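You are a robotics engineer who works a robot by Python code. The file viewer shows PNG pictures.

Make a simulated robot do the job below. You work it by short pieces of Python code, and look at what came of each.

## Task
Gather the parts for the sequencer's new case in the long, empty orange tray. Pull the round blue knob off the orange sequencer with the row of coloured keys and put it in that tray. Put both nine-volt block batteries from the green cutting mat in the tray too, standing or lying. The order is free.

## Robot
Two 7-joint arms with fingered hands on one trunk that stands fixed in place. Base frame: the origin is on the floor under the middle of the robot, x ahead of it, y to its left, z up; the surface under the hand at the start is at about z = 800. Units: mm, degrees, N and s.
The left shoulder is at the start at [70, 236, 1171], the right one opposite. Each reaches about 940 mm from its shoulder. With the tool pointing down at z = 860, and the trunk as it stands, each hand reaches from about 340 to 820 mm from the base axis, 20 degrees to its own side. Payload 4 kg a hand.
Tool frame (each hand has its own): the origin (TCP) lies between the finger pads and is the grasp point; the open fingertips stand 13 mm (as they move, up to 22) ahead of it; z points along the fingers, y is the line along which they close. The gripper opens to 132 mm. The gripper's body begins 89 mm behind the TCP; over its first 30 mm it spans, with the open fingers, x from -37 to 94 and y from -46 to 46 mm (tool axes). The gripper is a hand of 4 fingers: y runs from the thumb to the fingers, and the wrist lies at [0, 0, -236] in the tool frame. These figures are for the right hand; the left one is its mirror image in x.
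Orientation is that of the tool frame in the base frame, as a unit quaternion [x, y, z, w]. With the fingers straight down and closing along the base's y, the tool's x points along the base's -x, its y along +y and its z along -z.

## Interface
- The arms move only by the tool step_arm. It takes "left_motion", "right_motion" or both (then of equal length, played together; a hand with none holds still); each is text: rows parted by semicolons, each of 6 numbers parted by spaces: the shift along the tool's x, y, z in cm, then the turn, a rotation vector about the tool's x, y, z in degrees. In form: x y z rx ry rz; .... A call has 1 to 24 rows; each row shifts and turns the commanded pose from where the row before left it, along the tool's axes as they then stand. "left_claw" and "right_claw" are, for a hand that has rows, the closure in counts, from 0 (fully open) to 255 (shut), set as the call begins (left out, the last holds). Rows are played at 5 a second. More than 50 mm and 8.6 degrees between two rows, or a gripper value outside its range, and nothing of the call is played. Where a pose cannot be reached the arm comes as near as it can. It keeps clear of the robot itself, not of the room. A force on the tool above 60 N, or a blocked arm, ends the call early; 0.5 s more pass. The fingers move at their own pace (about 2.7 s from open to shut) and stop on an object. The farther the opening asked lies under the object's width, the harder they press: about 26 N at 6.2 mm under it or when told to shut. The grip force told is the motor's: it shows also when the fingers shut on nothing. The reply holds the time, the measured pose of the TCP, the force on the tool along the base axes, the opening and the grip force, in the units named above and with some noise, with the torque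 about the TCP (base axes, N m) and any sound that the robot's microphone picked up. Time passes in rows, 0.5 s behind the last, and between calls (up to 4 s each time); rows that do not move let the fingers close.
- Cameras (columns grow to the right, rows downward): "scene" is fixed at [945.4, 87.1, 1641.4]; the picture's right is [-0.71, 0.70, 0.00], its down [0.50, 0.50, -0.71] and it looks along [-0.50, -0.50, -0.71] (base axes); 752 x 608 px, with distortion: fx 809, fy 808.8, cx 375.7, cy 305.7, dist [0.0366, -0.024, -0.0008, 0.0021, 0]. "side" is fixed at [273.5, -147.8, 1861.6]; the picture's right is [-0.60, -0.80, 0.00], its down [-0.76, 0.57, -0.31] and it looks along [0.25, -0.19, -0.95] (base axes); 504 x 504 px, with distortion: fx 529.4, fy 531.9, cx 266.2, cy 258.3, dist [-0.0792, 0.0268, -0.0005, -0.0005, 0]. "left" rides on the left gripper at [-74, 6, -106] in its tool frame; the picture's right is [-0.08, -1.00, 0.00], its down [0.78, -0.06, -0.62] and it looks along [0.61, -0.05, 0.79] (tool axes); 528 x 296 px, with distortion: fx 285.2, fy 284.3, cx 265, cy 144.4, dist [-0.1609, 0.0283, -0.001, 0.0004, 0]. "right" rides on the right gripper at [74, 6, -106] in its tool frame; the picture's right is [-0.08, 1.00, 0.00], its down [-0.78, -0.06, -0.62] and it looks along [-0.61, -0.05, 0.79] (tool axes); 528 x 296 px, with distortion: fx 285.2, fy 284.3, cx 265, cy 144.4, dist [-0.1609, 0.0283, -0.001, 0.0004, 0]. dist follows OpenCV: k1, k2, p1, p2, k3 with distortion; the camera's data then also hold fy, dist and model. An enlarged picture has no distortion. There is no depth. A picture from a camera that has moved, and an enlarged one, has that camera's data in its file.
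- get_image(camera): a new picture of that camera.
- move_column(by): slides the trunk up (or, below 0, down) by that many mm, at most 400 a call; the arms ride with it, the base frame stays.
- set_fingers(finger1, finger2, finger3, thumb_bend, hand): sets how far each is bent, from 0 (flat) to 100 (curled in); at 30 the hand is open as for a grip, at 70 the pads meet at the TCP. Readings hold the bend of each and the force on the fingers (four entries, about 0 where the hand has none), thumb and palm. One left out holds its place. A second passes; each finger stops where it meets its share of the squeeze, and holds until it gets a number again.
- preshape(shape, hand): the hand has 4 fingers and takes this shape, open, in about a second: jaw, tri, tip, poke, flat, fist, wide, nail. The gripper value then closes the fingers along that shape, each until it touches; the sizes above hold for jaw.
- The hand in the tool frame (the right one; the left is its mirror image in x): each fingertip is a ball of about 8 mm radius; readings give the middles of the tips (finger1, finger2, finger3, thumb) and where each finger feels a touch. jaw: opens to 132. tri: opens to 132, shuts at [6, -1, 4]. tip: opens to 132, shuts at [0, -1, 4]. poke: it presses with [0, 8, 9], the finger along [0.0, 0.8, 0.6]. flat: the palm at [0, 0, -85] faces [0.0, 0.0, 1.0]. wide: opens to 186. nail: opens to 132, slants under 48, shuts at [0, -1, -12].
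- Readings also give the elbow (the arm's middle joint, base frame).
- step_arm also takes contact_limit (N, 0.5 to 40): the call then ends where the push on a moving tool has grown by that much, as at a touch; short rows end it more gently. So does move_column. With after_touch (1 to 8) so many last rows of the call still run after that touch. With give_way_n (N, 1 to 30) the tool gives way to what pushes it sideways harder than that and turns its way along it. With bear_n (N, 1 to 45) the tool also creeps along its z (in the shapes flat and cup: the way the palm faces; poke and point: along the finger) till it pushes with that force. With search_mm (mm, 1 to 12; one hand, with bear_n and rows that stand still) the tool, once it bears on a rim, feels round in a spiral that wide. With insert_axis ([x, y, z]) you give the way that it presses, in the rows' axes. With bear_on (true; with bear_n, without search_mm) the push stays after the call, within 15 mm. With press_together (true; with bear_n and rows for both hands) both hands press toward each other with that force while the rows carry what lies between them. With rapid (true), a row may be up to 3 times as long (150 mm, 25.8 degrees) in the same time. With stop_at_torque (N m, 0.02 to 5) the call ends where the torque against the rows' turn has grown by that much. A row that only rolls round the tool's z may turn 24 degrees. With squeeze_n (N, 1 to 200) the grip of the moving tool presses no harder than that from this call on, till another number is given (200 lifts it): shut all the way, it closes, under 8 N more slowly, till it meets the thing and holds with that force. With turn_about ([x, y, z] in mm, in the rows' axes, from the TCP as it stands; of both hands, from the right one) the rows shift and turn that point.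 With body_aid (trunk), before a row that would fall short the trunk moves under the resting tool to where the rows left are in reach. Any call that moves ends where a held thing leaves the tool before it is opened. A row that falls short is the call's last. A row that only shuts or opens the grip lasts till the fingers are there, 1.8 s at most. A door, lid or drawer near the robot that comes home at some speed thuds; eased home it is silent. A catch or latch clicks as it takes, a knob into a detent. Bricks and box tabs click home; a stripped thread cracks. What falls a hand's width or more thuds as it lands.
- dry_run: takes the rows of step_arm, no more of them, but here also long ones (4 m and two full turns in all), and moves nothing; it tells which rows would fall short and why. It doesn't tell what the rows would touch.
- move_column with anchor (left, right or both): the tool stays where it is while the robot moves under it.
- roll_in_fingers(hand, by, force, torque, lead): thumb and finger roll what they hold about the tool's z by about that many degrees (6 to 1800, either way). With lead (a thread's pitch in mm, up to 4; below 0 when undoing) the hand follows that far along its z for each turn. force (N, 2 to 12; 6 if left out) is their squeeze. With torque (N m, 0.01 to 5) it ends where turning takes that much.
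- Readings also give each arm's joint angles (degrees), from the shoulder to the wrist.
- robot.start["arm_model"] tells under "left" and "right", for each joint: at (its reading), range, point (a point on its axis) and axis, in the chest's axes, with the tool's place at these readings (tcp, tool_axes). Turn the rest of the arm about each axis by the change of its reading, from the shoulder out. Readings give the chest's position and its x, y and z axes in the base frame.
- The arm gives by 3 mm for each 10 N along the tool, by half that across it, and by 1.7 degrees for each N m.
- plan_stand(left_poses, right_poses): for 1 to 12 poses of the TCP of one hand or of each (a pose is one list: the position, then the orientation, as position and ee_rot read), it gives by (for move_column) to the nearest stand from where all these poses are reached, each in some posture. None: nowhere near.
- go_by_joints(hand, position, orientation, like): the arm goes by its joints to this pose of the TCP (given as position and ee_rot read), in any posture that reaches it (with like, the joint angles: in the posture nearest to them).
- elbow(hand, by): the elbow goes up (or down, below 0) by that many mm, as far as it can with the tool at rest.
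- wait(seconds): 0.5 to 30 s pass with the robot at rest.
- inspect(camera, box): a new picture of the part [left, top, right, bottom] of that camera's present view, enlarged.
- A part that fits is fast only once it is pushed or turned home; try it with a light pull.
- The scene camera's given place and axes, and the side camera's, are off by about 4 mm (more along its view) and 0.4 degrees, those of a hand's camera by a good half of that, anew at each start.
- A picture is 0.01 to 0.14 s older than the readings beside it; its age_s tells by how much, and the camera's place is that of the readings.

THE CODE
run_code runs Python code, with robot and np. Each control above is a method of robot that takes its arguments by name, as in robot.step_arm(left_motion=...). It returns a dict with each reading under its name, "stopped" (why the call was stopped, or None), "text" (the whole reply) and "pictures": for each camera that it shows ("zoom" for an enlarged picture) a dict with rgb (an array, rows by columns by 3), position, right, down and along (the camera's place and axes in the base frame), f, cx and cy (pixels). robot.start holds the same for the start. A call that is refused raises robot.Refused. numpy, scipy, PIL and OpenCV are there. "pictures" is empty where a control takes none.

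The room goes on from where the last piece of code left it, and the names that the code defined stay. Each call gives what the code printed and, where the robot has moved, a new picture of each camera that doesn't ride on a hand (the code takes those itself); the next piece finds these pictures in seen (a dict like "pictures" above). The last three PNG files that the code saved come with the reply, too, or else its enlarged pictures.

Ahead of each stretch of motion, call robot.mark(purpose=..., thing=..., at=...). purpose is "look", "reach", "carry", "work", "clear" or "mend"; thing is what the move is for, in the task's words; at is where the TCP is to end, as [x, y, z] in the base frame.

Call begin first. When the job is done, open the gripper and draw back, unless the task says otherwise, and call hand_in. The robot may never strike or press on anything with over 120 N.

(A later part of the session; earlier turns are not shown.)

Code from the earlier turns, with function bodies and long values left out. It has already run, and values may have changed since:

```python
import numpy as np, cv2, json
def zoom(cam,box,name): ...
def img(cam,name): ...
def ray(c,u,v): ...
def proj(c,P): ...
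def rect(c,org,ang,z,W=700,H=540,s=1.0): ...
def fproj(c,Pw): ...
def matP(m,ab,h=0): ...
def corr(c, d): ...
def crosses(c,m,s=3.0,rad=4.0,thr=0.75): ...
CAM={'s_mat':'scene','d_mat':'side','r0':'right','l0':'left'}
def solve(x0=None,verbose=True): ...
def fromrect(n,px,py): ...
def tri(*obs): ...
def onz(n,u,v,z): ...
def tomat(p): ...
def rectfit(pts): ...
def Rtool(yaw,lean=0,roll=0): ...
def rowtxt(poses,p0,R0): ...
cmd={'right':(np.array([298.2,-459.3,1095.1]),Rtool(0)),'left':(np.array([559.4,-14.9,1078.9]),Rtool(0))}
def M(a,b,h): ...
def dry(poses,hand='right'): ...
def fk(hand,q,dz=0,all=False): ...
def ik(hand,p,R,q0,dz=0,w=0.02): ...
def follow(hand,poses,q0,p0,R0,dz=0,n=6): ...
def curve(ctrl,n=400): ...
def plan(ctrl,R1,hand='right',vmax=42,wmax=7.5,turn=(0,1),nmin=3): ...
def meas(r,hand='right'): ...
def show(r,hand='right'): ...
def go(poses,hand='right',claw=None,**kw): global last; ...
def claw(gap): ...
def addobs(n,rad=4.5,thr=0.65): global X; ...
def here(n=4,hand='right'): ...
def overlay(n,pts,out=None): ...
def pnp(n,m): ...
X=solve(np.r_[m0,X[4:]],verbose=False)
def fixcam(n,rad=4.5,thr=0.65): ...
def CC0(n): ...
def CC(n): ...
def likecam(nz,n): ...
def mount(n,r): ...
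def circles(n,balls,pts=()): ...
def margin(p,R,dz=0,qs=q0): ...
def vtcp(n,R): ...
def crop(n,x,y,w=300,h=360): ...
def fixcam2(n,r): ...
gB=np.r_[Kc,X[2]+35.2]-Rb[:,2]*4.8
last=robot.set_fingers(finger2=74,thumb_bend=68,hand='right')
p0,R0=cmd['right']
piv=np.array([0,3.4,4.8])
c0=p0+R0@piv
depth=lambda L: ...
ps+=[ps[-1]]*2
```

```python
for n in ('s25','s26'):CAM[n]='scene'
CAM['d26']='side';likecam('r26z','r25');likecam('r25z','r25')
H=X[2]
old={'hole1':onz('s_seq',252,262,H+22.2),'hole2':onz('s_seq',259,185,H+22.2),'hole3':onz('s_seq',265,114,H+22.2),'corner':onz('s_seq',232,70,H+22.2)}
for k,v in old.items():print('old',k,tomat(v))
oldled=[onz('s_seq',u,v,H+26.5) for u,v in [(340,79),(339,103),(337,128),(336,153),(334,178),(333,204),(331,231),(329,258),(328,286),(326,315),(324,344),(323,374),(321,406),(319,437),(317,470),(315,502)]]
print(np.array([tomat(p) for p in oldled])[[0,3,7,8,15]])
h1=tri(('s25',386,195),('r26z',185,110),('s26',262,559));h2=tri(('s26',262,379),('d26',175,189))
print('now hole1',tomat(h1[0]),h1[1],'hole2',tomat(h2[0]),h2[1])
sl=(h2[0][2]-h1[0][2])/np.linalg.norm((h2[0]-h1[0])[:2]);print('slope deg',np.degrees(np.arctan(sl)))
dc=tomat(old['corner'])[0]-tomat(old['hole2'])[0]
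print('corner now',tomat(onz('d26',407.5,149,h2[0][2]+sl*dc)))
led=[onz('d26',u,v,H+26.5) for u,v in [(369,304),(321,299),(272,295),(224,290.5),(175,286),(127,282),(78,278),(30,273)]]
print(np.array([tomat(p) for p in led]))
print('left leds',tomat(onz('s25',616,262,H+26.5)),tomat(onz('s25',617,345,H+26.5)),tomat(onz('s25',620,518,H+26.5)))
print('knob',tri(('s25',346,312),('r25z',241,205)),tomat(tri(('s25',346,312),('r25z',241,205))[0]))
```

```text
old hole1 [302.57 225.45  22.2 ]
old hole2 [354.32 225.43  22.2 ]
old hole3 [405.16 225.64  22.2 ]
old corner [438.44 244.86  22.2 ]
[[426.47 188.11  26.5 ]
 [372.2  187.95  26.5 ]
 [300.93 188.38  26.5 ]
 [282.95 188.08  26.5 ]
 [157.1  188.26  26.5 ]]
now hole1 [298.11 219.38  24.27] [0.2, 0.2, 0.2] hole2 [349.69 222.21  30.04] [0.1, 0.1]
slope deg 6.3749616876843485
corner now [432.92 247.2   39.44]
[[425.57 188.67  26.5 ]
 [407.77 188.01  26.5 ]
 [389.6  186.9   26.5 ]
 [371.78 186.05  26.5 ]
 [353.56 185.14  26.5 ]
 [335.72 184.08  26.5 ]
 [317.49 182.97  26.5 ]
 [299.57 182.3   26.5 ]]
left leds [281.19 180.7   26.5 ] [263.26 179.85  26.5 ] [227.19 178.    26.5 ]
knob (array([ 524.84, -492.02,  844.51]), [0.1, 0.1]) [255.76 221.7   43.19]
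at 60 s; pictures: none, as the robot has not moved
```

```python
cmd['right']=meas(last);p0,R0=cmd['right']
robot.mark(purpose='work',thing='round blue knob',at=(p0+[0,0,4]).tolist())
go([(p0+[0,0,z],R0) for z in list(np.linspace(0.4,4,11))+[4,4]])
zoom('side',[340,205,430,285],'d27');zoom('right',[170,30,400,170],'r27z');zoom('scene',[255,320,345,390],'s27')
```

```text
t 62.7 stopped None pos [ 523.5 -496.7  848.9] err [-2.2  0.5 -2.5] roterr [0.08, -0.21, -0.12]
right_position: [523.5, -496.7, 848.9]
right_ee_rot: [-0.246, 0.95, 0.047, 0.185]
right_wrist_force: [0.2, -0.8, -0.3]
right_mean force: [-0.13, 0.35, 0.36]
right_wrist_torque: [-0.01, -0.03, 0.01]
right_finger_gap: 21.7
right_gripper_force: 6.5
right_shape: fingers
right_bend: [67.0, 65.0, 1.0, 66.0]
right_finger forces: [0.0, 5.7, 0.0, 0.1, 6.5, 0.1]
right_fingertips: [[23.1, 13.6, 6.6], [-0.3, 16.1, 5.4], [-23.0, 102.2, -12.2], [0.6, -16.2, 2.0]]
right_touch: [-, [-1.0, 10.9, 6.1], -, [-0.6, -8.9, 3.6]]
right_joint angles: [-33.6, 103.7, 16.7, 99.6, -48.6, 12.0, -8.2]
right_elbow: [142.7, -571.4, 1228.3]
right joints allow a turn about the tool's z of: [180.0, -190.0]
at 63 s; pictures: scene, side, d27.png, r27z.png, s27.png
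```

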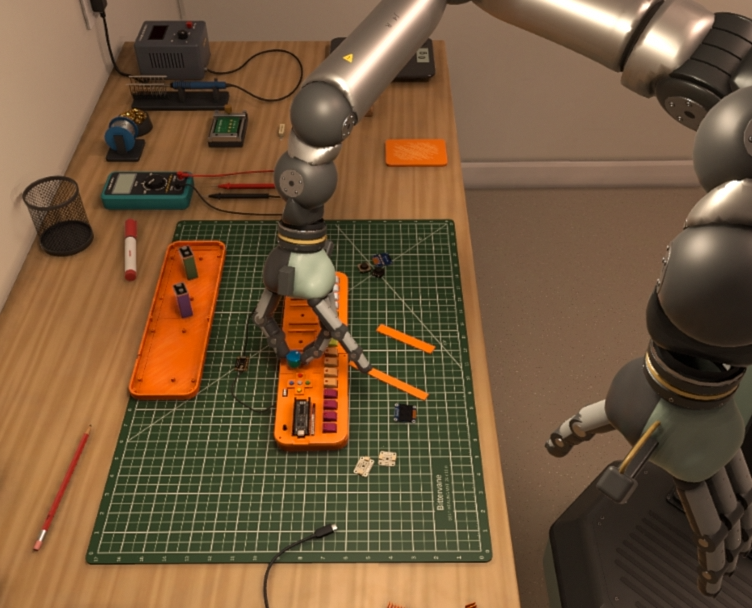

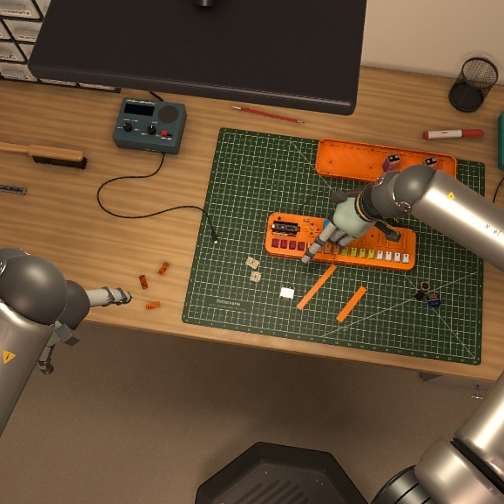

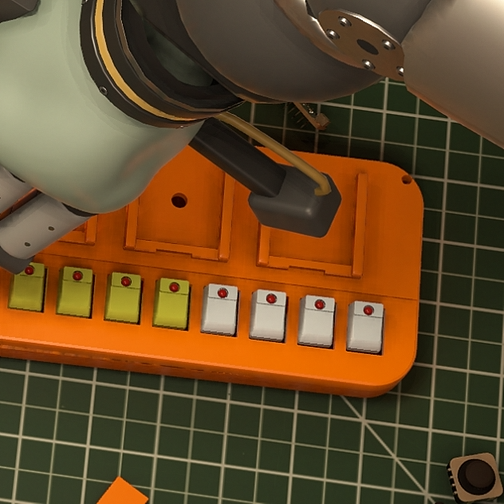

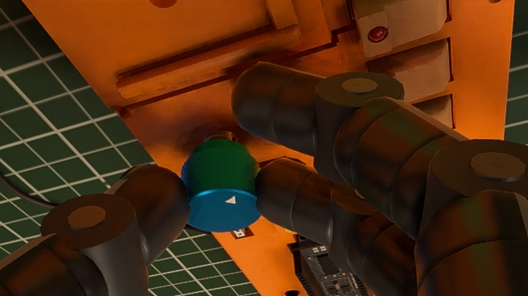

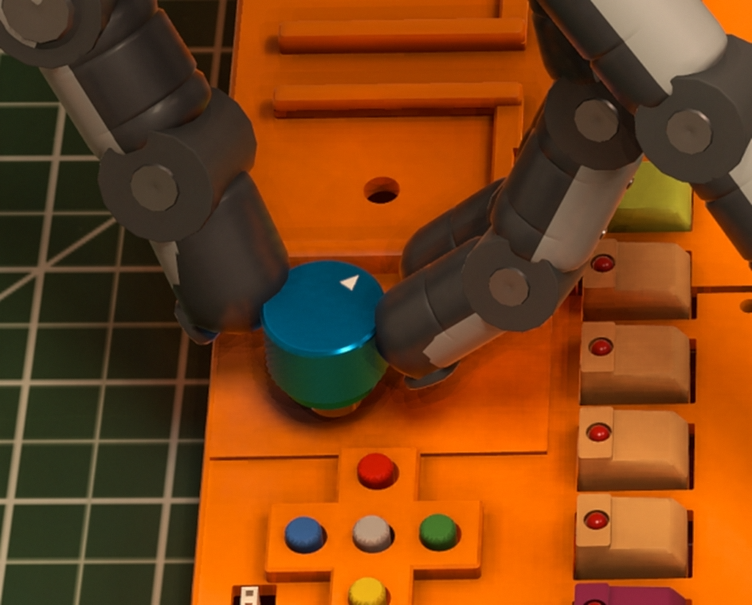

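```python
img('right','r28');CAM['r28']='right';pv,Rv=fixcam2('r28',last)
zoom('right',[210,70,330,150],'r28z');likecam('r28z','r28');likecam('r27z','r28');CAM['s27']='scene'
zoom('scene',[272,338,322,378],'s28');CAM['s28']='scene'
k,e=tri(('s27',323,305),('r27z',223,210));print('knob top',tomat(k),e)
for nm,t in zip(('f1','f2','f3','th'),last['right_fingertips']):print(nm,tomat(pv+Rv@np.array(t)))
for t in ([-1.0,10.9,6.1],[-0.6,-8.9,3.6]):print('touch',tomat(pv+Rv@np.array(t)))
```

```text
r28 181 res 0.08 vision tcp [ 524.41 -497.69  848.03] read [ 523.5 -496.7  848.9] rot [-0.02  0.01  0.05]
knob top [256.15 225.12  44.38] [0.0, 0.0]
f1 [274.55 207.13  31.92]
f2 [253.43 210.57  41.79]
f3 [215.79 131.74  66.44]
th [264.36 241.03  44.67]
touch [253.99 215.82  41.41]
touch [260.7  234.49  43.62]
at 63 s; pictures: r28.png, r28z.png, s28.png
```

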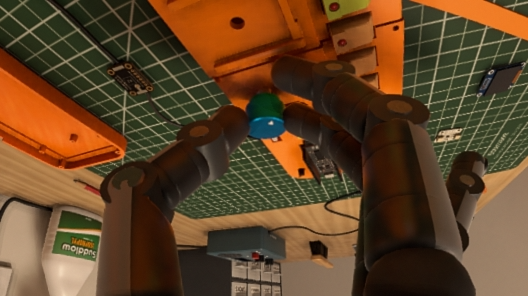

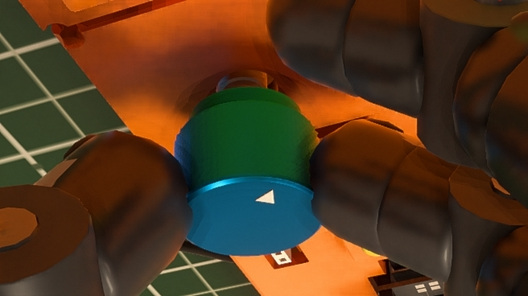

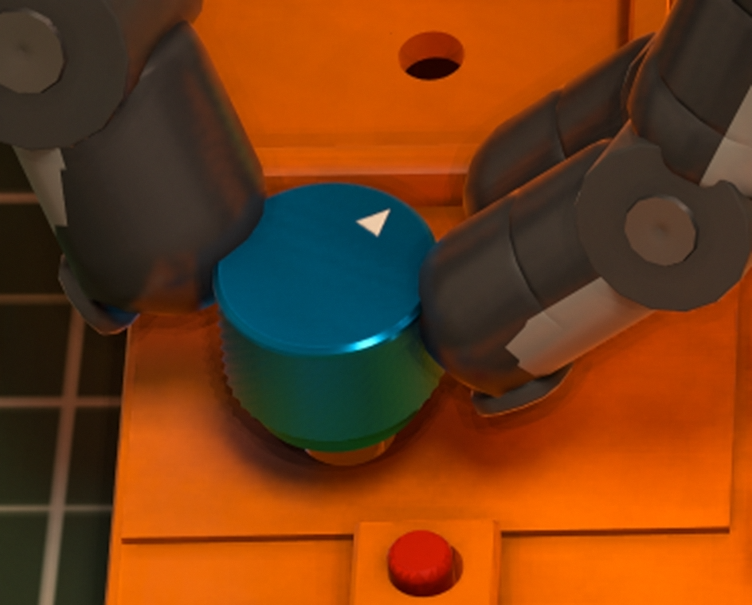

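```python
robot.mark(purpose='mend',thing='round blue knob',at=[524.5,-496.5,841.0])
last=robot.set_fingers(finger1=84,finger2=59,thumb_bend=61,hand='right');show(last)
img('right','r29');CAM['r29']='right';pv,Rv=fixcam2('r29',last)
zoom('right',[210,70,330,150],'r29z');likecam('r29z','r29')
zoom('scene',[272,338,322,378],'s29');CAM['s29']='scene'
for nm,t in zip(('f1','f2','f3','th'),last['right_fingertips']):print(nm,tomat(pv+Rv@np.array(t)))
```

```text
t 64.0 stopped None pos [ 523.3 -496.2  848.9] err [-2.4  1.  -2.5] roterr [0.08, -0.21, -0.12]
right_position: [523.3, -496.2, 848.9]
right_ee_rot: [-0.246, 0.95, 0.047, 0.185]
right_wrist_force: [-0.4, 0.6, -0.2]
right_mean force: [0.04, 0.07, 0.28]
right_wrist_torque: [-0.01, -0.02, 0.03]
right_finger_gap: 15.2
right_gripper_force: 0.0
right_shape: fingers
right_bend: [82.0, 59.0, 1.0, 60.0]
right_finger forces: [0.0, 0.0, 0.0, 0.1, 0.0, 0.0]
right_fingertips: [[22.6, -12.2, -11.5], [0.2, 27.2, 4.5], [-23.0, 102.2, -12.2], [0.2, -25.5, 3.0]]
right_joint angles: [-33.6, 103.7, 16.7, 99.7, -48.6, 11.9, -8.2]
right_elbow: [142.7, -571.4, 1228.3]
r29 188 res 0.08 vision tcp [ 524.25 -497.25  848.03] read [ 523.3 -496.2  848.9] rot [-0.01  0.    0.07]
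f1 [287.52 229.75  48.94]
f2 [250.95 199.25  42.42]
f3 [215.62 131.31  66.46]
th [266.   249.76  43.91]
at 64 s; pictures: scene, side, r29.png, r29z.png, s29.png
```

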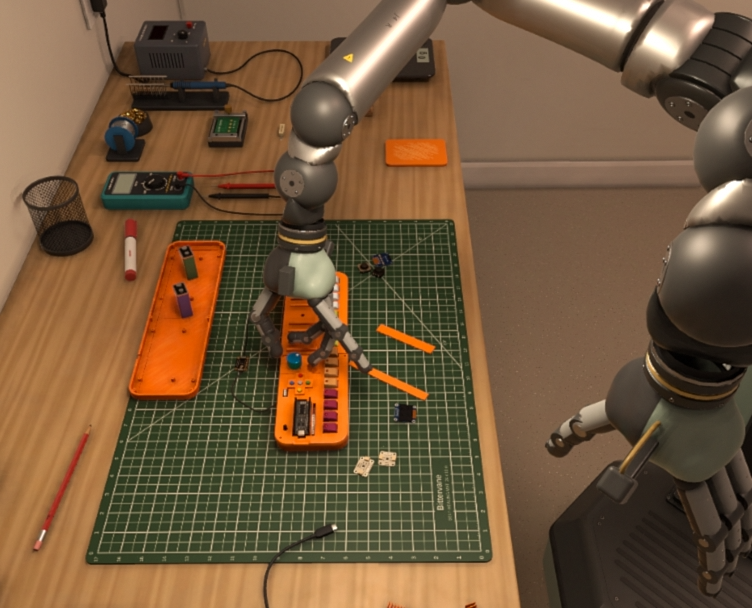

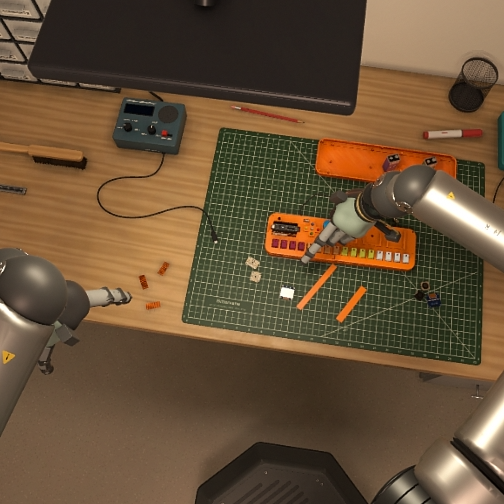

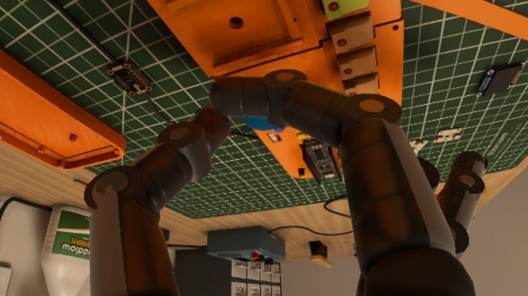

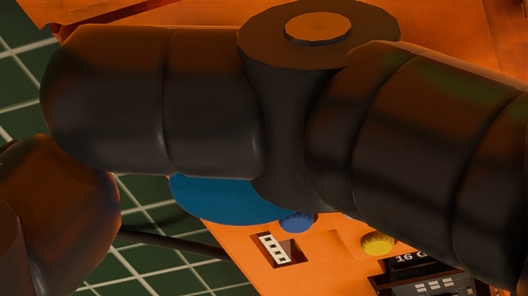

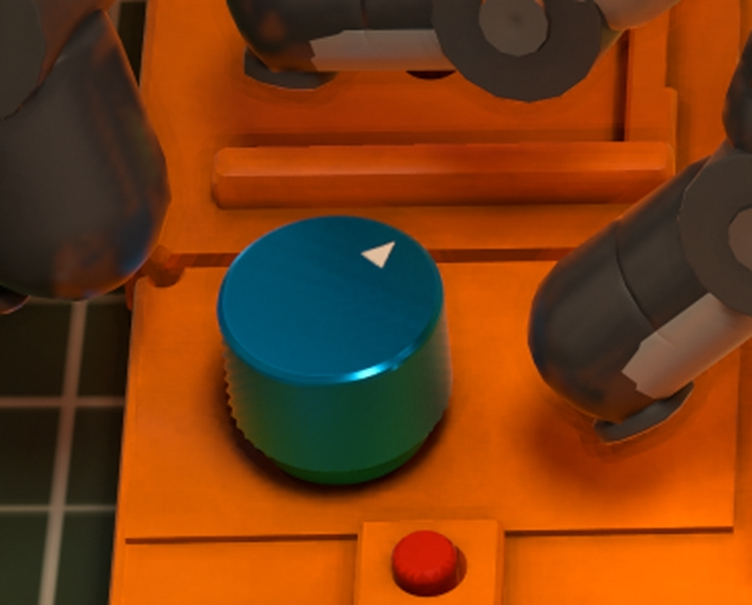

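```python
Kc=onz('s29',331,297,841.6)[:2];print(Kc,tomat(np.r_[Kc,841.6]))
R0=cmd['right'][1]
tgt=np.r_[Kc,X[2]+35.3]-Rv@np.array([0,1.0,4.3])
print('step',tgt-pv,tgt)
cmd['right']=(pv,R0)
robot.mark(purpose='mend',thing='round blue knob',at=tgt.tolist())
go([(pv+(tgt-pv)*f,R0) for f in (0.25,0.55,0.82,1)],contact_limit=3)
img('right','r30');CAM['r30']='right';pv,Rv=fixcam2('r30',last)
for nm,t in zip(('f1','f2','f3','th'),last['right_fingertips']):print(nm,tomat(pv+Rv@np.array(t)))
kin=Rv.T@(np.r_[Kc,X[2]+35.3]-pv);print('knob in tool',kin)
zoom('scene',[272,338,322,378],'s30')
```

```text
[ 527.21 -494.31] [255.7  224.99  40.29]
step [ 2.03  1.29 -7.43] [ 526.28 -495.96  840.6 ]
t 65.0 stopped None pos [ 525.  -496.7  842.1] err [-1.28 -0.74  1.5 ] roterr [0.08, -0.21, -0.12]
right_position: [525.0, -496.7, 842.1]
right_ee_rot: [-0.246, 0.95, 0.047, 0.185]
right_wrist_force: [-0.1, -0.1, 0.3]
right_wrist_torque: [-0.01, -0.03, -0.01]
right_finger_gap: 16.8
right_gripper_force: 0.1
right_shape: fingers
right_bend: [84.0, 59.0, 1.0, 60.0]
right_finger forces: [0.0, 0.0, 0.1, 0.0, 0.0, 0.1]
right_fingertips: [[22.5, -12.3, -15.3], [0.2, 27.2, 4.5], [-23.0, 102.2, -12.2], [0.2, -25.5, 3.0]]
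right_joint angles: [-35.6, 104.4, 17.0, 99.4, -46.7, 11.9, -7.7]
right_elbow: [148.8, -567.9, 1229.1]
right joints allow a turn about the tool's z of: [180.0, -190.0]
r30 167 res 0.09 vision tcp [ 525.99 -495.97  840.87] read [ 525.  -496.7  842.1] rot [-0.03  0.02  0.1 ]
f1 [286.68 229.81  45.35]
f2 [248.82 199.57  35.26]
f3 [213.52 131.61  59.28]
th [263.85 250.08  36.75]
knob in tool [-0.14  0.86  4.65]
at 65 s; pictures: scene, side, r30.png, s30.png
```

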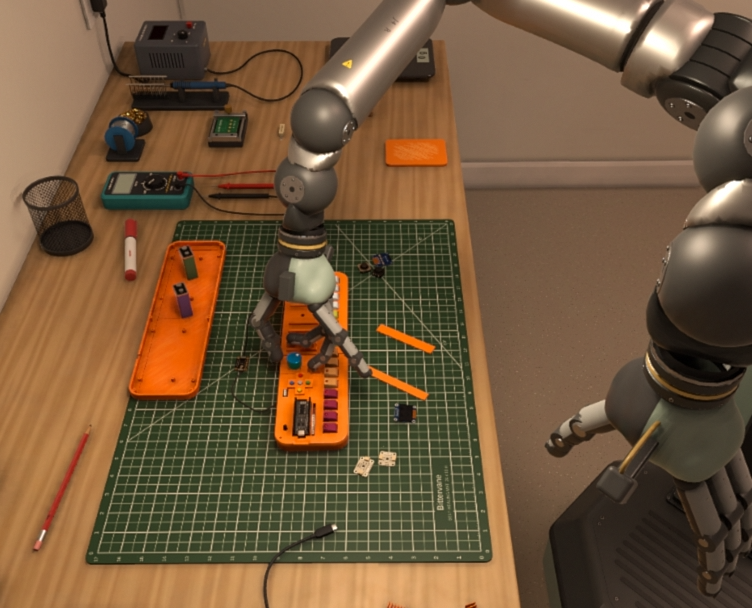

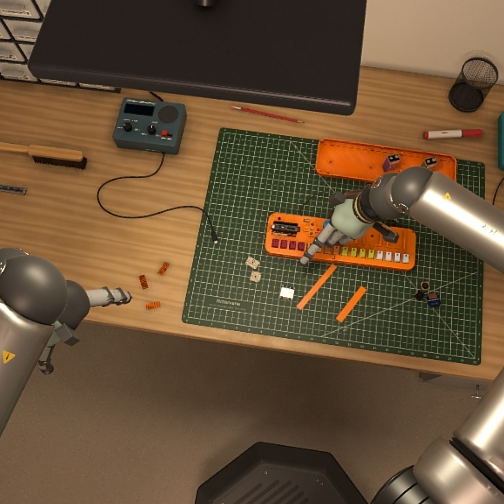

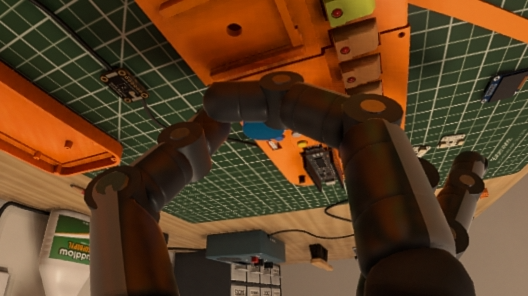

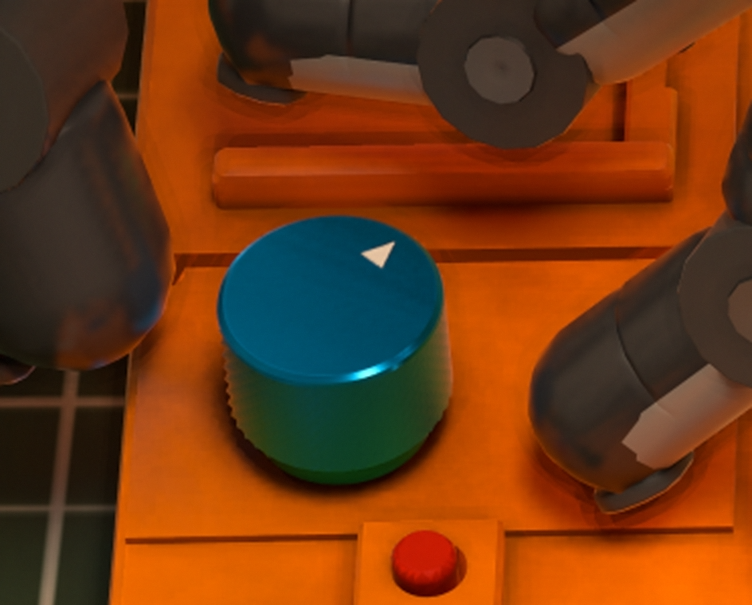

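```python
robot.mark(purpose='work',thing='round blue knob',at=(pv+[0,0,25]).tolist())
last=robot.set_fingers(finger2=72,thumb_bend=66,hand='right');show(last)
zoom('scene',[272,338,322,378],'s31')
ff=last['right_finger forces']
if ff[1]>3 and ff[4]>3:
    p0,R0=cmd['right']
    go([(p0+[0,0,z],R0) for z in (1,2.5,4.2,6)],contact_limit=4)
    zoom('scene',[272,338,322,378],'s32');zoom('scene',[255,255,375,460],'s32b')
```

```text
t 66.2 stopped None pos [ 526.3 -495.4  843.6] err [0.02 0.56 3.  ] roterr [0.11, -0.32, -0.13]
right_position: [526.3, -495.4, 843.6]
right_ee_rot: [-0.246, 0.95, 0.047, 0.186]
right_wrist_force: [0.3, -0.1, 3.1]
right_mean force: [-0.41, 0.15, 0.5]
right_wrist_torque: [0.01, 0.0, 0.03]
right_finger_gap: 15.3
right_gripper_force: 7.4
right_shape: fingers
right_bend: [84.0, 65.0, 1.0, 67.0]
right_finger forces: [0.0, 7.2, 0.0, 0.1, 7.4, 0.1]
right_fingertips: [[22.5, -12.3, -15.3], [-0.2, 15.8, 7.5], [-23.0, 102.2, -12.2], [0.0, -17.1, 5.8]]
right_touch: [-, [-0.2, 9.3, 6.6], -, [-0.8, -9.5, 4.6]]
right_joint angles: [-35.5, 104.4, 16.9, 99.4, -46.8, 11.9, -7.8]
right_elbow: [148.8, -567.9, 1229.1]
t 67.3 stopped None pos [ 526.4 -496.3  847.9] err [ 0.12 -0.34  1.3 ] roterr [0.17, -0.19, 0.01]
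right_position: [526.4, -496.3, 847.9]
right_ee_rot: [-0.247, 0.95, 0.048, 0.185]
right_wrist_force: [0.0, -0.2, -1.2]
right_wrist_torque: [-0.02, -0.03, 0.0]
right_finger_gap: 14.5
right_gripper_force: 7.2
right_shape: fingers
right_bend: [84.0, 64.0, 1.0, 66.0]
right_finger forces: [0.0, 7.4, 0.0, 0.0, 7.5, 0.1]
right_fingertips: [[22.5, -12.3, -15.3], [0.3, 16.7, 7.6], [-23.0, 102.2, -12.2], [-0.6, -14.8, 3.1]]
right_touch: [-, [-1.0, 11.1, 5.9], -, [0.0, -9.0, 3.9]]
right_joint angles: [-34.5, 104.4, 16.9, 99.6, -47.7, 12.1, -7.7]
right_elbow: [148.5, -570.3, 1235.6]
right joints allow a turn about the tool's z of: [180.0, -190.0]
at 67 s; pictures: scene, side, s31.png, s32.png, s32b.png
```

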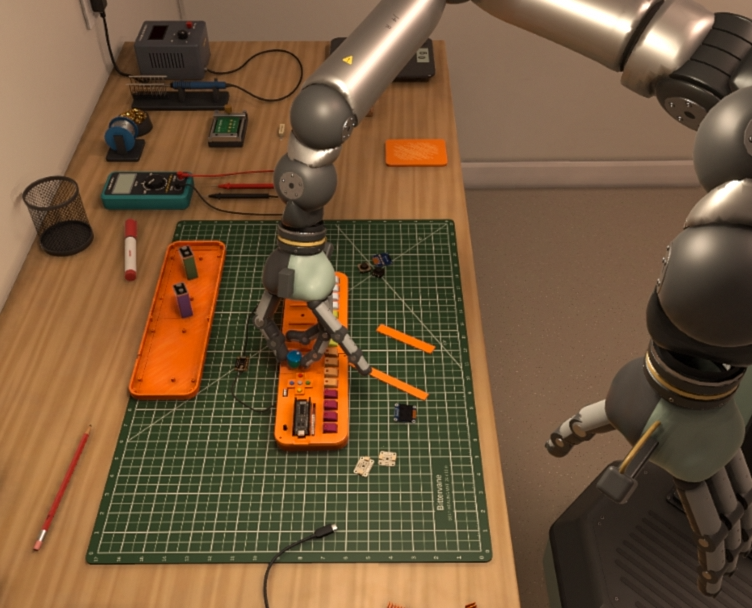

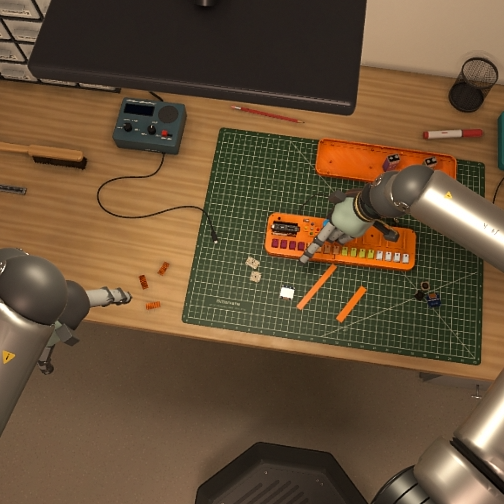

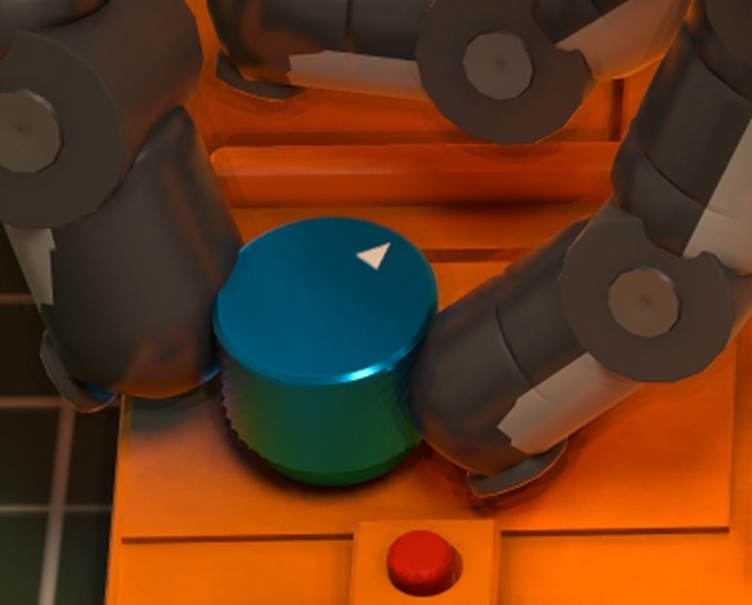

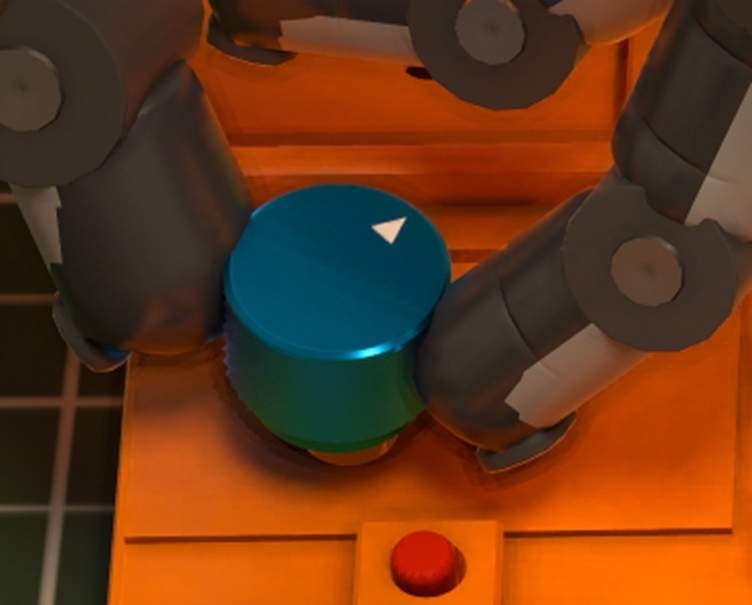

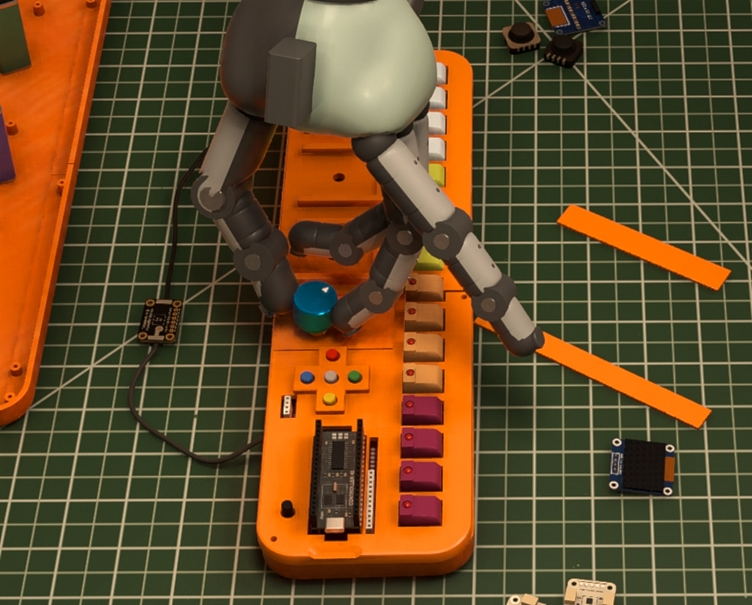

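```python
p0,R0=cmd['right']
go([(p0+[0,0,z],R0) for z in (2,4.5,7.5,11,15,19,22)],contact_limit=3)
img('right','r33');CAM['r33']='right';pv,Rv=fixcam2('r33',last)
zoom('scene',[262,318,332,378],'s33');CAM['s33']='scene';zoom('scene',[110,230,260,410],'s33t');CAM['s33t']='scene'
```

```text
t 69.2 stopped None pos [ 524.9 -496.   869.5] err [-1.38 -0.04  0.9 ] roterr [0.17, -0.19, 0.01]
right_position: [524.9, -496.0, 869.5]
right_ee_rot: [-0.247, 0.95, 0.048, 0.185]
right_wrist_force: [-0.3, -0.4, 0.0]
right_wrist_torque: [0.02, 0.02, 0.0]
right_finger_gap: 14.3
right_gripper_force: 7.7
right_shape: fingers
right_bend: [84.0, 64.0, 1.0, 66.0]
right_finger forces: [0.0, 7.5, 0.1, 0.0, 7.6, 0.0]
right_fingertips: [[22.5, -12.3, -15.3], [0.3, 16.7, 7.6], [-23.0, 102.2, -12.2], [0.0, -14.5, 3.8]]
right_touch: [-, [-0.1, 11.7, 6.2], -, [0.4, -7.5, 4.6]]
right_joint angles: [-30.3, 103.8, 16.6, 100.1, -51.5, 12.9, -7.9]
right_elbow: [143.5, -569.9, 1236.7]
right joints allow a turn about the tool's z of: [180.0, -190.0]
r33 224 res 0.08 vision tcp [ 525.7  -496.26  867.93] read [ 524.9 -496.   869.5] rot [-0.05 -0.05 -0.05]
at 69 s; pictures: scene, side, r33.png, s33.png, s33t.png
```

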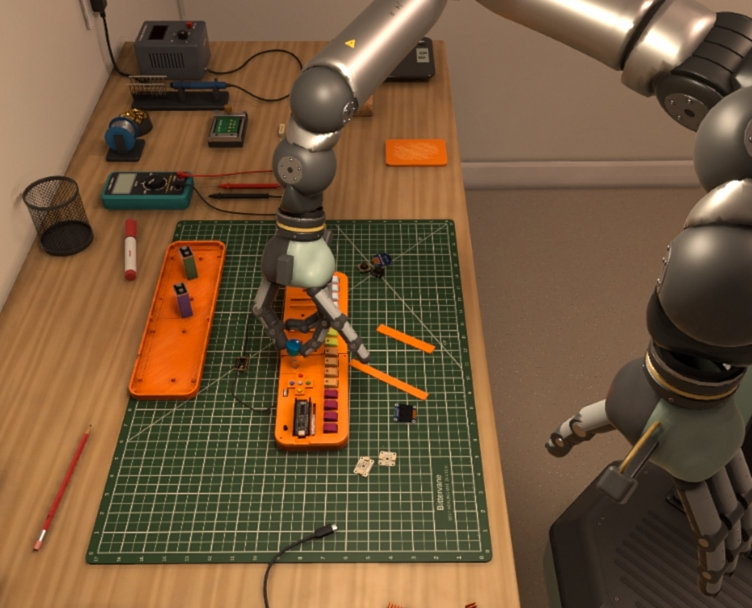

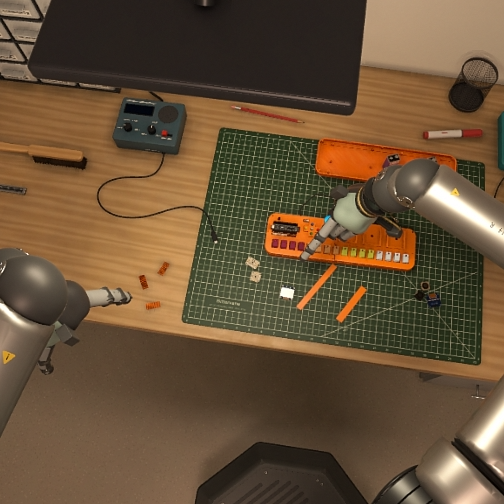

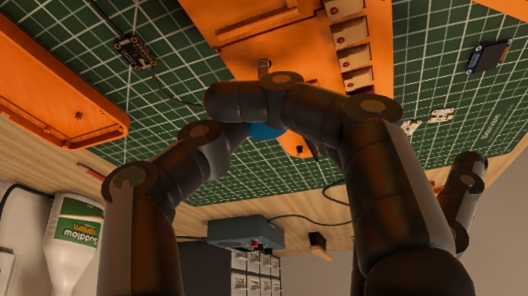

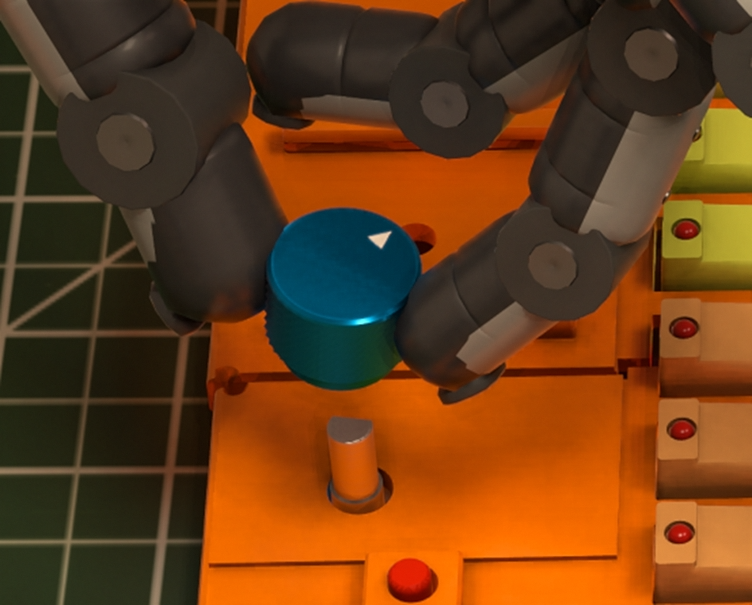

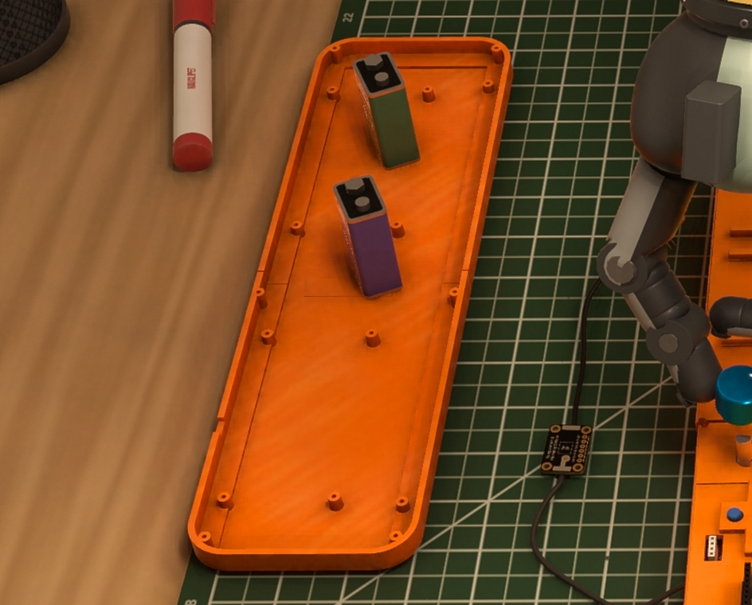

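```python
cmd['right']=(pv,Rv);p0=pv
Rt=Rtool(-15,22)
tK=M(290,404,4+11.5)-Rt@np.array([0,1.5,5])
ps=plan([p0+[5,-10,14],(p0+tK)/2+[0,0,40],tK+[-3,4,45],tK+[0,0,7]],Rt,vmax=24,wmax=6,turn=(0,0.8))
print(len(ps),tK);print(np.array([tomat(p) for p,_ in ps]))
d=robot.dry_run(right_motion=rowtxt(ps+[(tK-[0,0,4],Rt)],*cmd['right']));print(d['text'])
if 'every row' in d['text']:
    robot.mark(purpose='carry',thing='round blue knob',at=tK.tolist())
    go(ps)
    img('right','r34');zoom('scene',[125,310,225,395],'s34');CAM['s34']='scene'
```

```text
13 [ 627.51 -645.98  821.45]
[[259.29 229.23  70.39]
 [261.37 238.16  74.86]
 [264.18 251.97  78.16]
 [267.51 269.66  79.79]
 [271.26 290.13  79.82]
 [275.28 312.24  78.44]
 [279.46 334.8   75.81]
 [283.52 356.46  71.3 ]
 [287.14 375.59  64.03]
 [289.88 390.14  53.76]
 [291.45 398.61  42.2 ]
 [292.07 402.11  32.62]
 [292.23 403.13  27.14]]
every row is in reach
right fingertips at the last pose, as now bent (base frame): [[597.0, -651.0, 825.0], [634.0, -630.0, 813.0], [670.0, -552.0, 840.0], [624.0, -661.0, 817.0]]
t 72.6 stopped None pos [ 626.5 -647.3  830.2] err [-1.01 -1.32  1.75] roterr [-0.0, -0.1, -0.1]
right_position: [626.5, -647.3, 830.2]
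right_ee_rot: [0.129, 0.973, -0.025, 0.19]
right_wrist_force: [-0.2, 0.2, -0.1]
right_wrist_torque: [-0.01, 0.0, -0.01]
right_finger_gap: 14.3
right_gripper_force: 7.7
right_shape: fingers
right_bend: [84.0, 64.0, 1.0, 66.0]
right_finger forces: [0.0, 7.5, 0.1, 0.1, 7.5, 0.0]
right_fingertips: [[22.5, -12.3, -15.3], [0.3, 16.7, 7.6], [-23.0, 102.2, -12.2], [0.0, -14.5, 3.8]]
right_touch: [-, [-0.3, 11.9, 6.4], -, [0.5, -7.8, 3.4]]
right_joint angles: [-62.2, 122.4, 24.1, 65.9, -34.5, 18.6, 32.8]
right_elbow: [258.7, -522.9, 1239.2]
right joints allow a turn about the tool's z of: [140.0, -250.0]
at 73 s; pictures: scene, side, r34.png, s34.png
```

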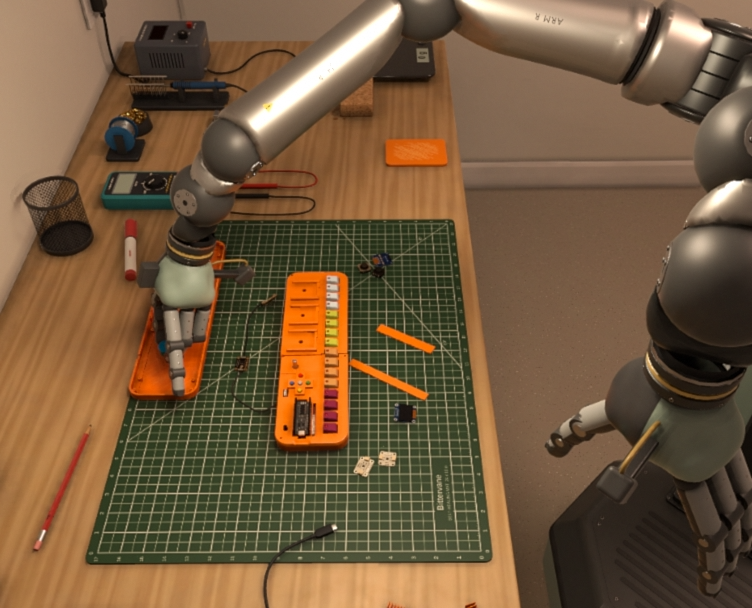

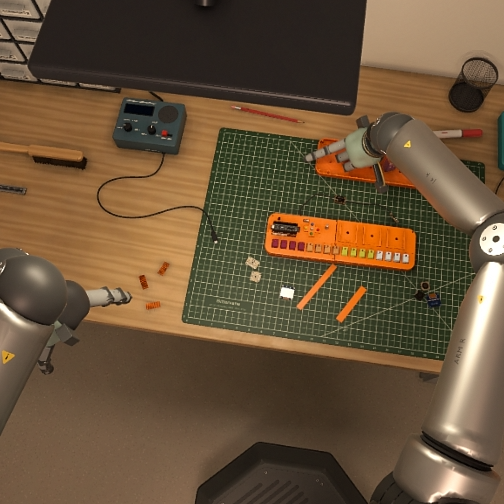

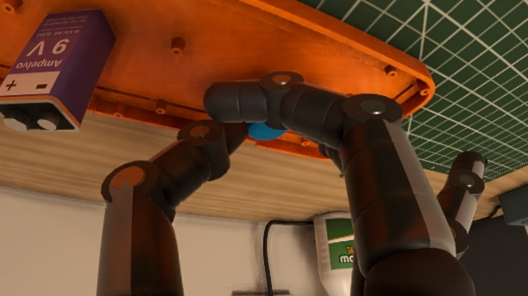

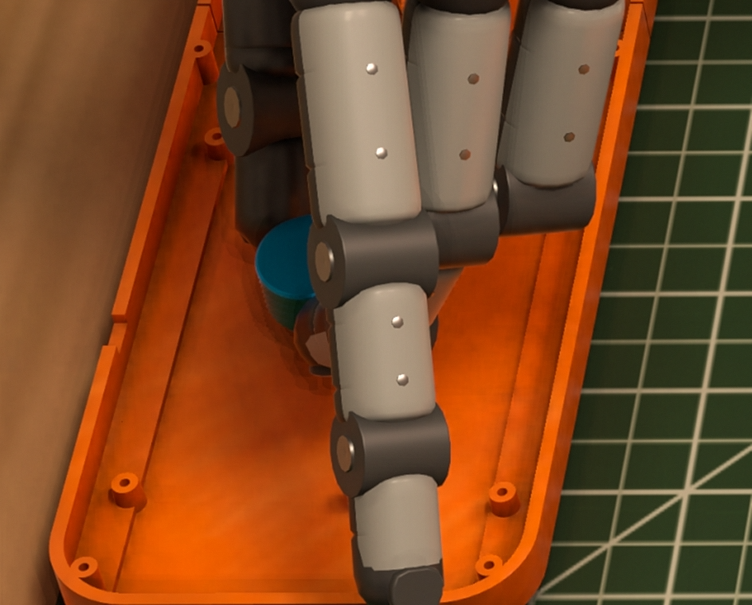

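```python
p0,R0=cmd['right']
r=go([(p0-[0,0,z],R0) for z in (2,3.5,4.8,6,7.2,8.4,9.6)],contact_limit=2)
if r['stopped'] and 'force' in r['stopped'] or r['right_position'][2]<823:
    robot.mark(purpose='clear',thing='round blue knob',at=(meas(r)[0]+[0,0,60]).tolist())
    last=robot.set_fingers(finger2=60,thumb_bend=61,hand='right');show(last)
zoom('scene',[125,310,225,395],'s35');zoom('right',[170,40,370,170],'r35z')
```

```text
t 74.7 stopped stopped in row 7 (right hand): the force on the tool changed by as much as was asked; the commanded pose now lies on the row's line, as far along as the tool got pos [ 626.2 -647.2  824.1] err [-1.31 -1.22  5.25] roterr [-0.0, -0.1, -0.1]
right_position: [626.2, -647.2, 824.1]
right_ee_rot: [0.129, 0.973, -0.025, 0.19]
right_wrist_force: [0.8, -0.1, 0.8]
right_wrist_torque: [-0.02, 0.05, 0.01]
right_finger_gap: 16.3
right_gripper_force: 3.3
right_shape: fingers
right_bend: [84.0, 67.0, 1.0, 65.0]
right_finger forces: [0.0, 3.8, 0.1, 0.1, 3.8, 0.1]
right_fingertips: [[22.5, -12.3, -15.3], [-0.4, 12.1, 6.3], [-23.0, 102.2, -12.2], [-0.7, -21.4, 5.4]]
right_touch: [-, [0.3, 6.6, 4.9], -, [0.9, -14.1, 4.5]]
right_joint angles: [-61.9, 123.6, 21.1, 66.0, -31.7, 19.5, 35.0]
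right_elbow: [262.5, -521.1, 1239.1]
right joints allow a turn about the tool's z of: [140.0, -250.0]
stopped in row 7 (right hand): the force on the tool changed by as much as was asked; the commanded pose now lies on the row's line, as far along as the tool got
t 75.7 stopped None pos [ 626.5 -647.2  824.2] err [0.3 0.  0.1] roterr [0.0, 0.0, 0.0]
right_position: [626.5, -647.2, 824.2]
right_ee_rot: [0.129, 0.973, -0.025, 0.19]
right_wrist_force: [-0.5, 0.0, 0.2]
right_mean force: [-0.21, 0.09, 0.07]
right_wrist_torque: [0.01, 0.01, 0.02]
right_finger_gap: 16.7
right_gripper_force: 0.1
right_shape: fingers
right_bend: [84.0, 60.0, 1.0, 60.0]
right_finger forces: [0.1, 0.0, 0.1, 0.0, 0.0, 0.1]
right_fingertips: [[22.5, -12.3, -15.3], [0.2, 24.8, 4.9], [-23.0, 102.2, -12.2], [-0.3, -26.2, 3.3]]
right_joint angles: [-61.9, 123.6, 21.1, 66.0, -31.7, 19.5, 35.0]
right_elbow: [262.5, -521.1, 1239.1]
at 76 s; pictures: scene, side, s35.png, r35z.png
```

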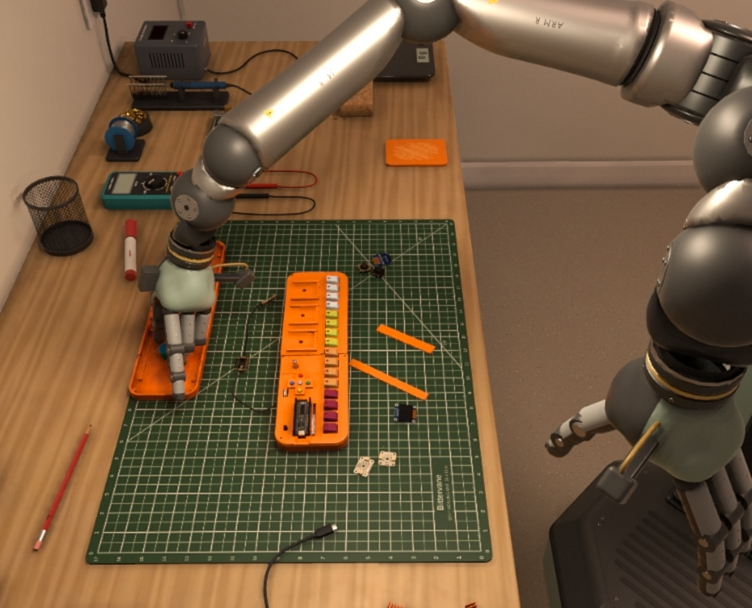

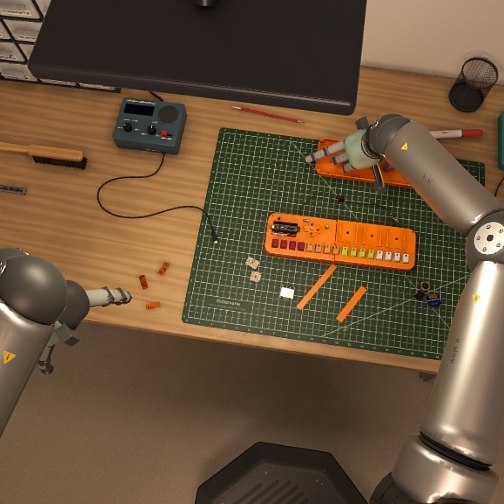

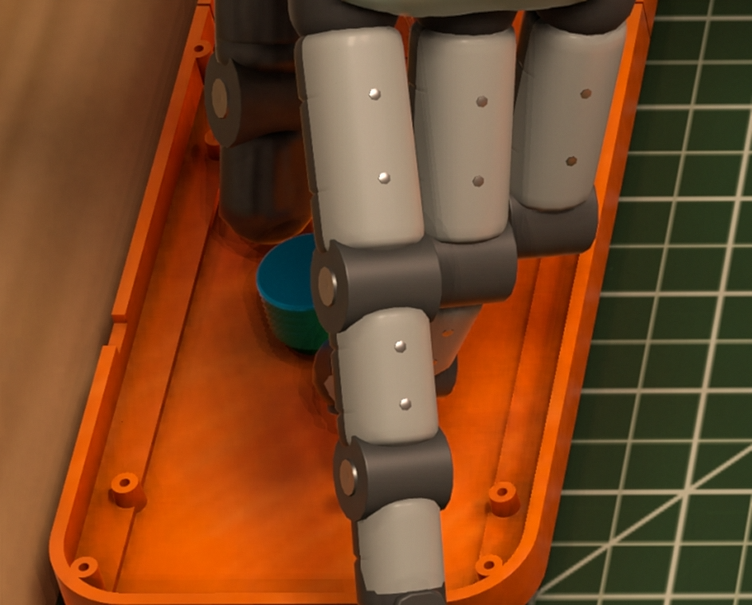

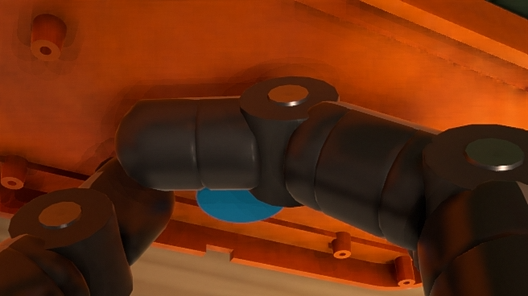

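```python
cmd['right']=meas(last);p0,R0=cmd['right']
end=np.array([370,-470,1050.]);Re=Rtool(-5,10)
ps1=plan([p0+[0,0,35],p0+[-18,10,85]],R0,vmax=32)
robot.mark(purpose='clear',thing='round blue knob',at=end.tolist())
go(ps1)
p1=cmd['right'][0]
ps2=plan([p1+[-30,20,60],end],Re,vmax=44)
d=robot.dry_run(right_motion=rowtxt(ps2,*cmd['right']));print(d['text'])
if 'every row' in d['text']:go(ps2,claw=0)
zoom('scene',[110,225,370,460],'f1');zoom('side',[305,125,470,215],'f2');zoom('scene',[260,260,370,460],'f3')
```

```text
t 77.0 stopped None pos [ 609.1 -635.4  907.8] err [ 0.6  1.8 -1.4] roterr [0.0, 0.0, 0.0]
right_position: [609.1, -635.4, 907.8]
right_ee_rot: [0.129, 0.973, -0.025, 0.19]
right_wrist_force: [0.6, -0.7, -0.4]
right_wrist_torque: [0.01, 0.0, -0.01]
right_finger_gap: 16.8
right_gripper_force: 0.0
right_shape: fingers
right_bend: [84.0, 60.0, 1.0, 60.0]
right_finger forces: [0.1, 0.1, 0.0, 0.0, 0.0, 0.0]
right_fingertips: [[22.5, -12.3, -15.3], [0.2, 24.8, 4.9], [-23.0, 102.2, -12.2], [-0.4, -25.2, 3.0]]
right_joint angles: [-44.1, 121.5, 16.4, 74.5, -42.7, 19.1, 32.2]
right_elbow: [219.3, -527.0, 1285.5]
right joints allow a turn about the tool's z of: [150.0, -240.0]
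every row is in reach
right fingertips at the last pose, as now bent (base frame): [[344.0, -480.0, 1060.0], [373.0, -444.0, 1044.0], [400.0, -369.0, 1065.0], [369.0, -494.0, 1046.0]]
t 79.7 stopped None pos [ 371.3 -468.3 1050. ] err [1.3 1.7 0. ] roterr [-0.14, -0.1, -0.08]
right_position: [371.3, -468.3, 1050.0]
right_ee_rot: [0.044, 0.995, -0.005, 0.088]
right_wrist_force: [0.0, -0.1, 0.7]
right_wrist_torque: [0.01, 0.02, -0.02]
right_finger_gap: 132.0
right_gripper_force: 0.1
right_shape: tip
right_bend: [0.0, 30.0, 1.0, 25.0]
right_finger forces: [0.0, 0.0, 0.0, 0.0, 0.0, 0.0]
right_fingertips: [[23.1, 103.3, -11.4], [0.3, 74.1, 4.3], [-23.0, 102.2, -12.2], [0.2, -76.1, 4.1]]
right_joint angles: [21.2, 126.4, -9.4, 126.3, -70.7, 29.4, 39.6]
right_elbow: [24.4, -518.9, 1369.5]
right joints allow a turn about the tool's z of: [130.0, -210.0]
at 80 s; pictures: scene, side, f1.png, f2.png, f3.png
```

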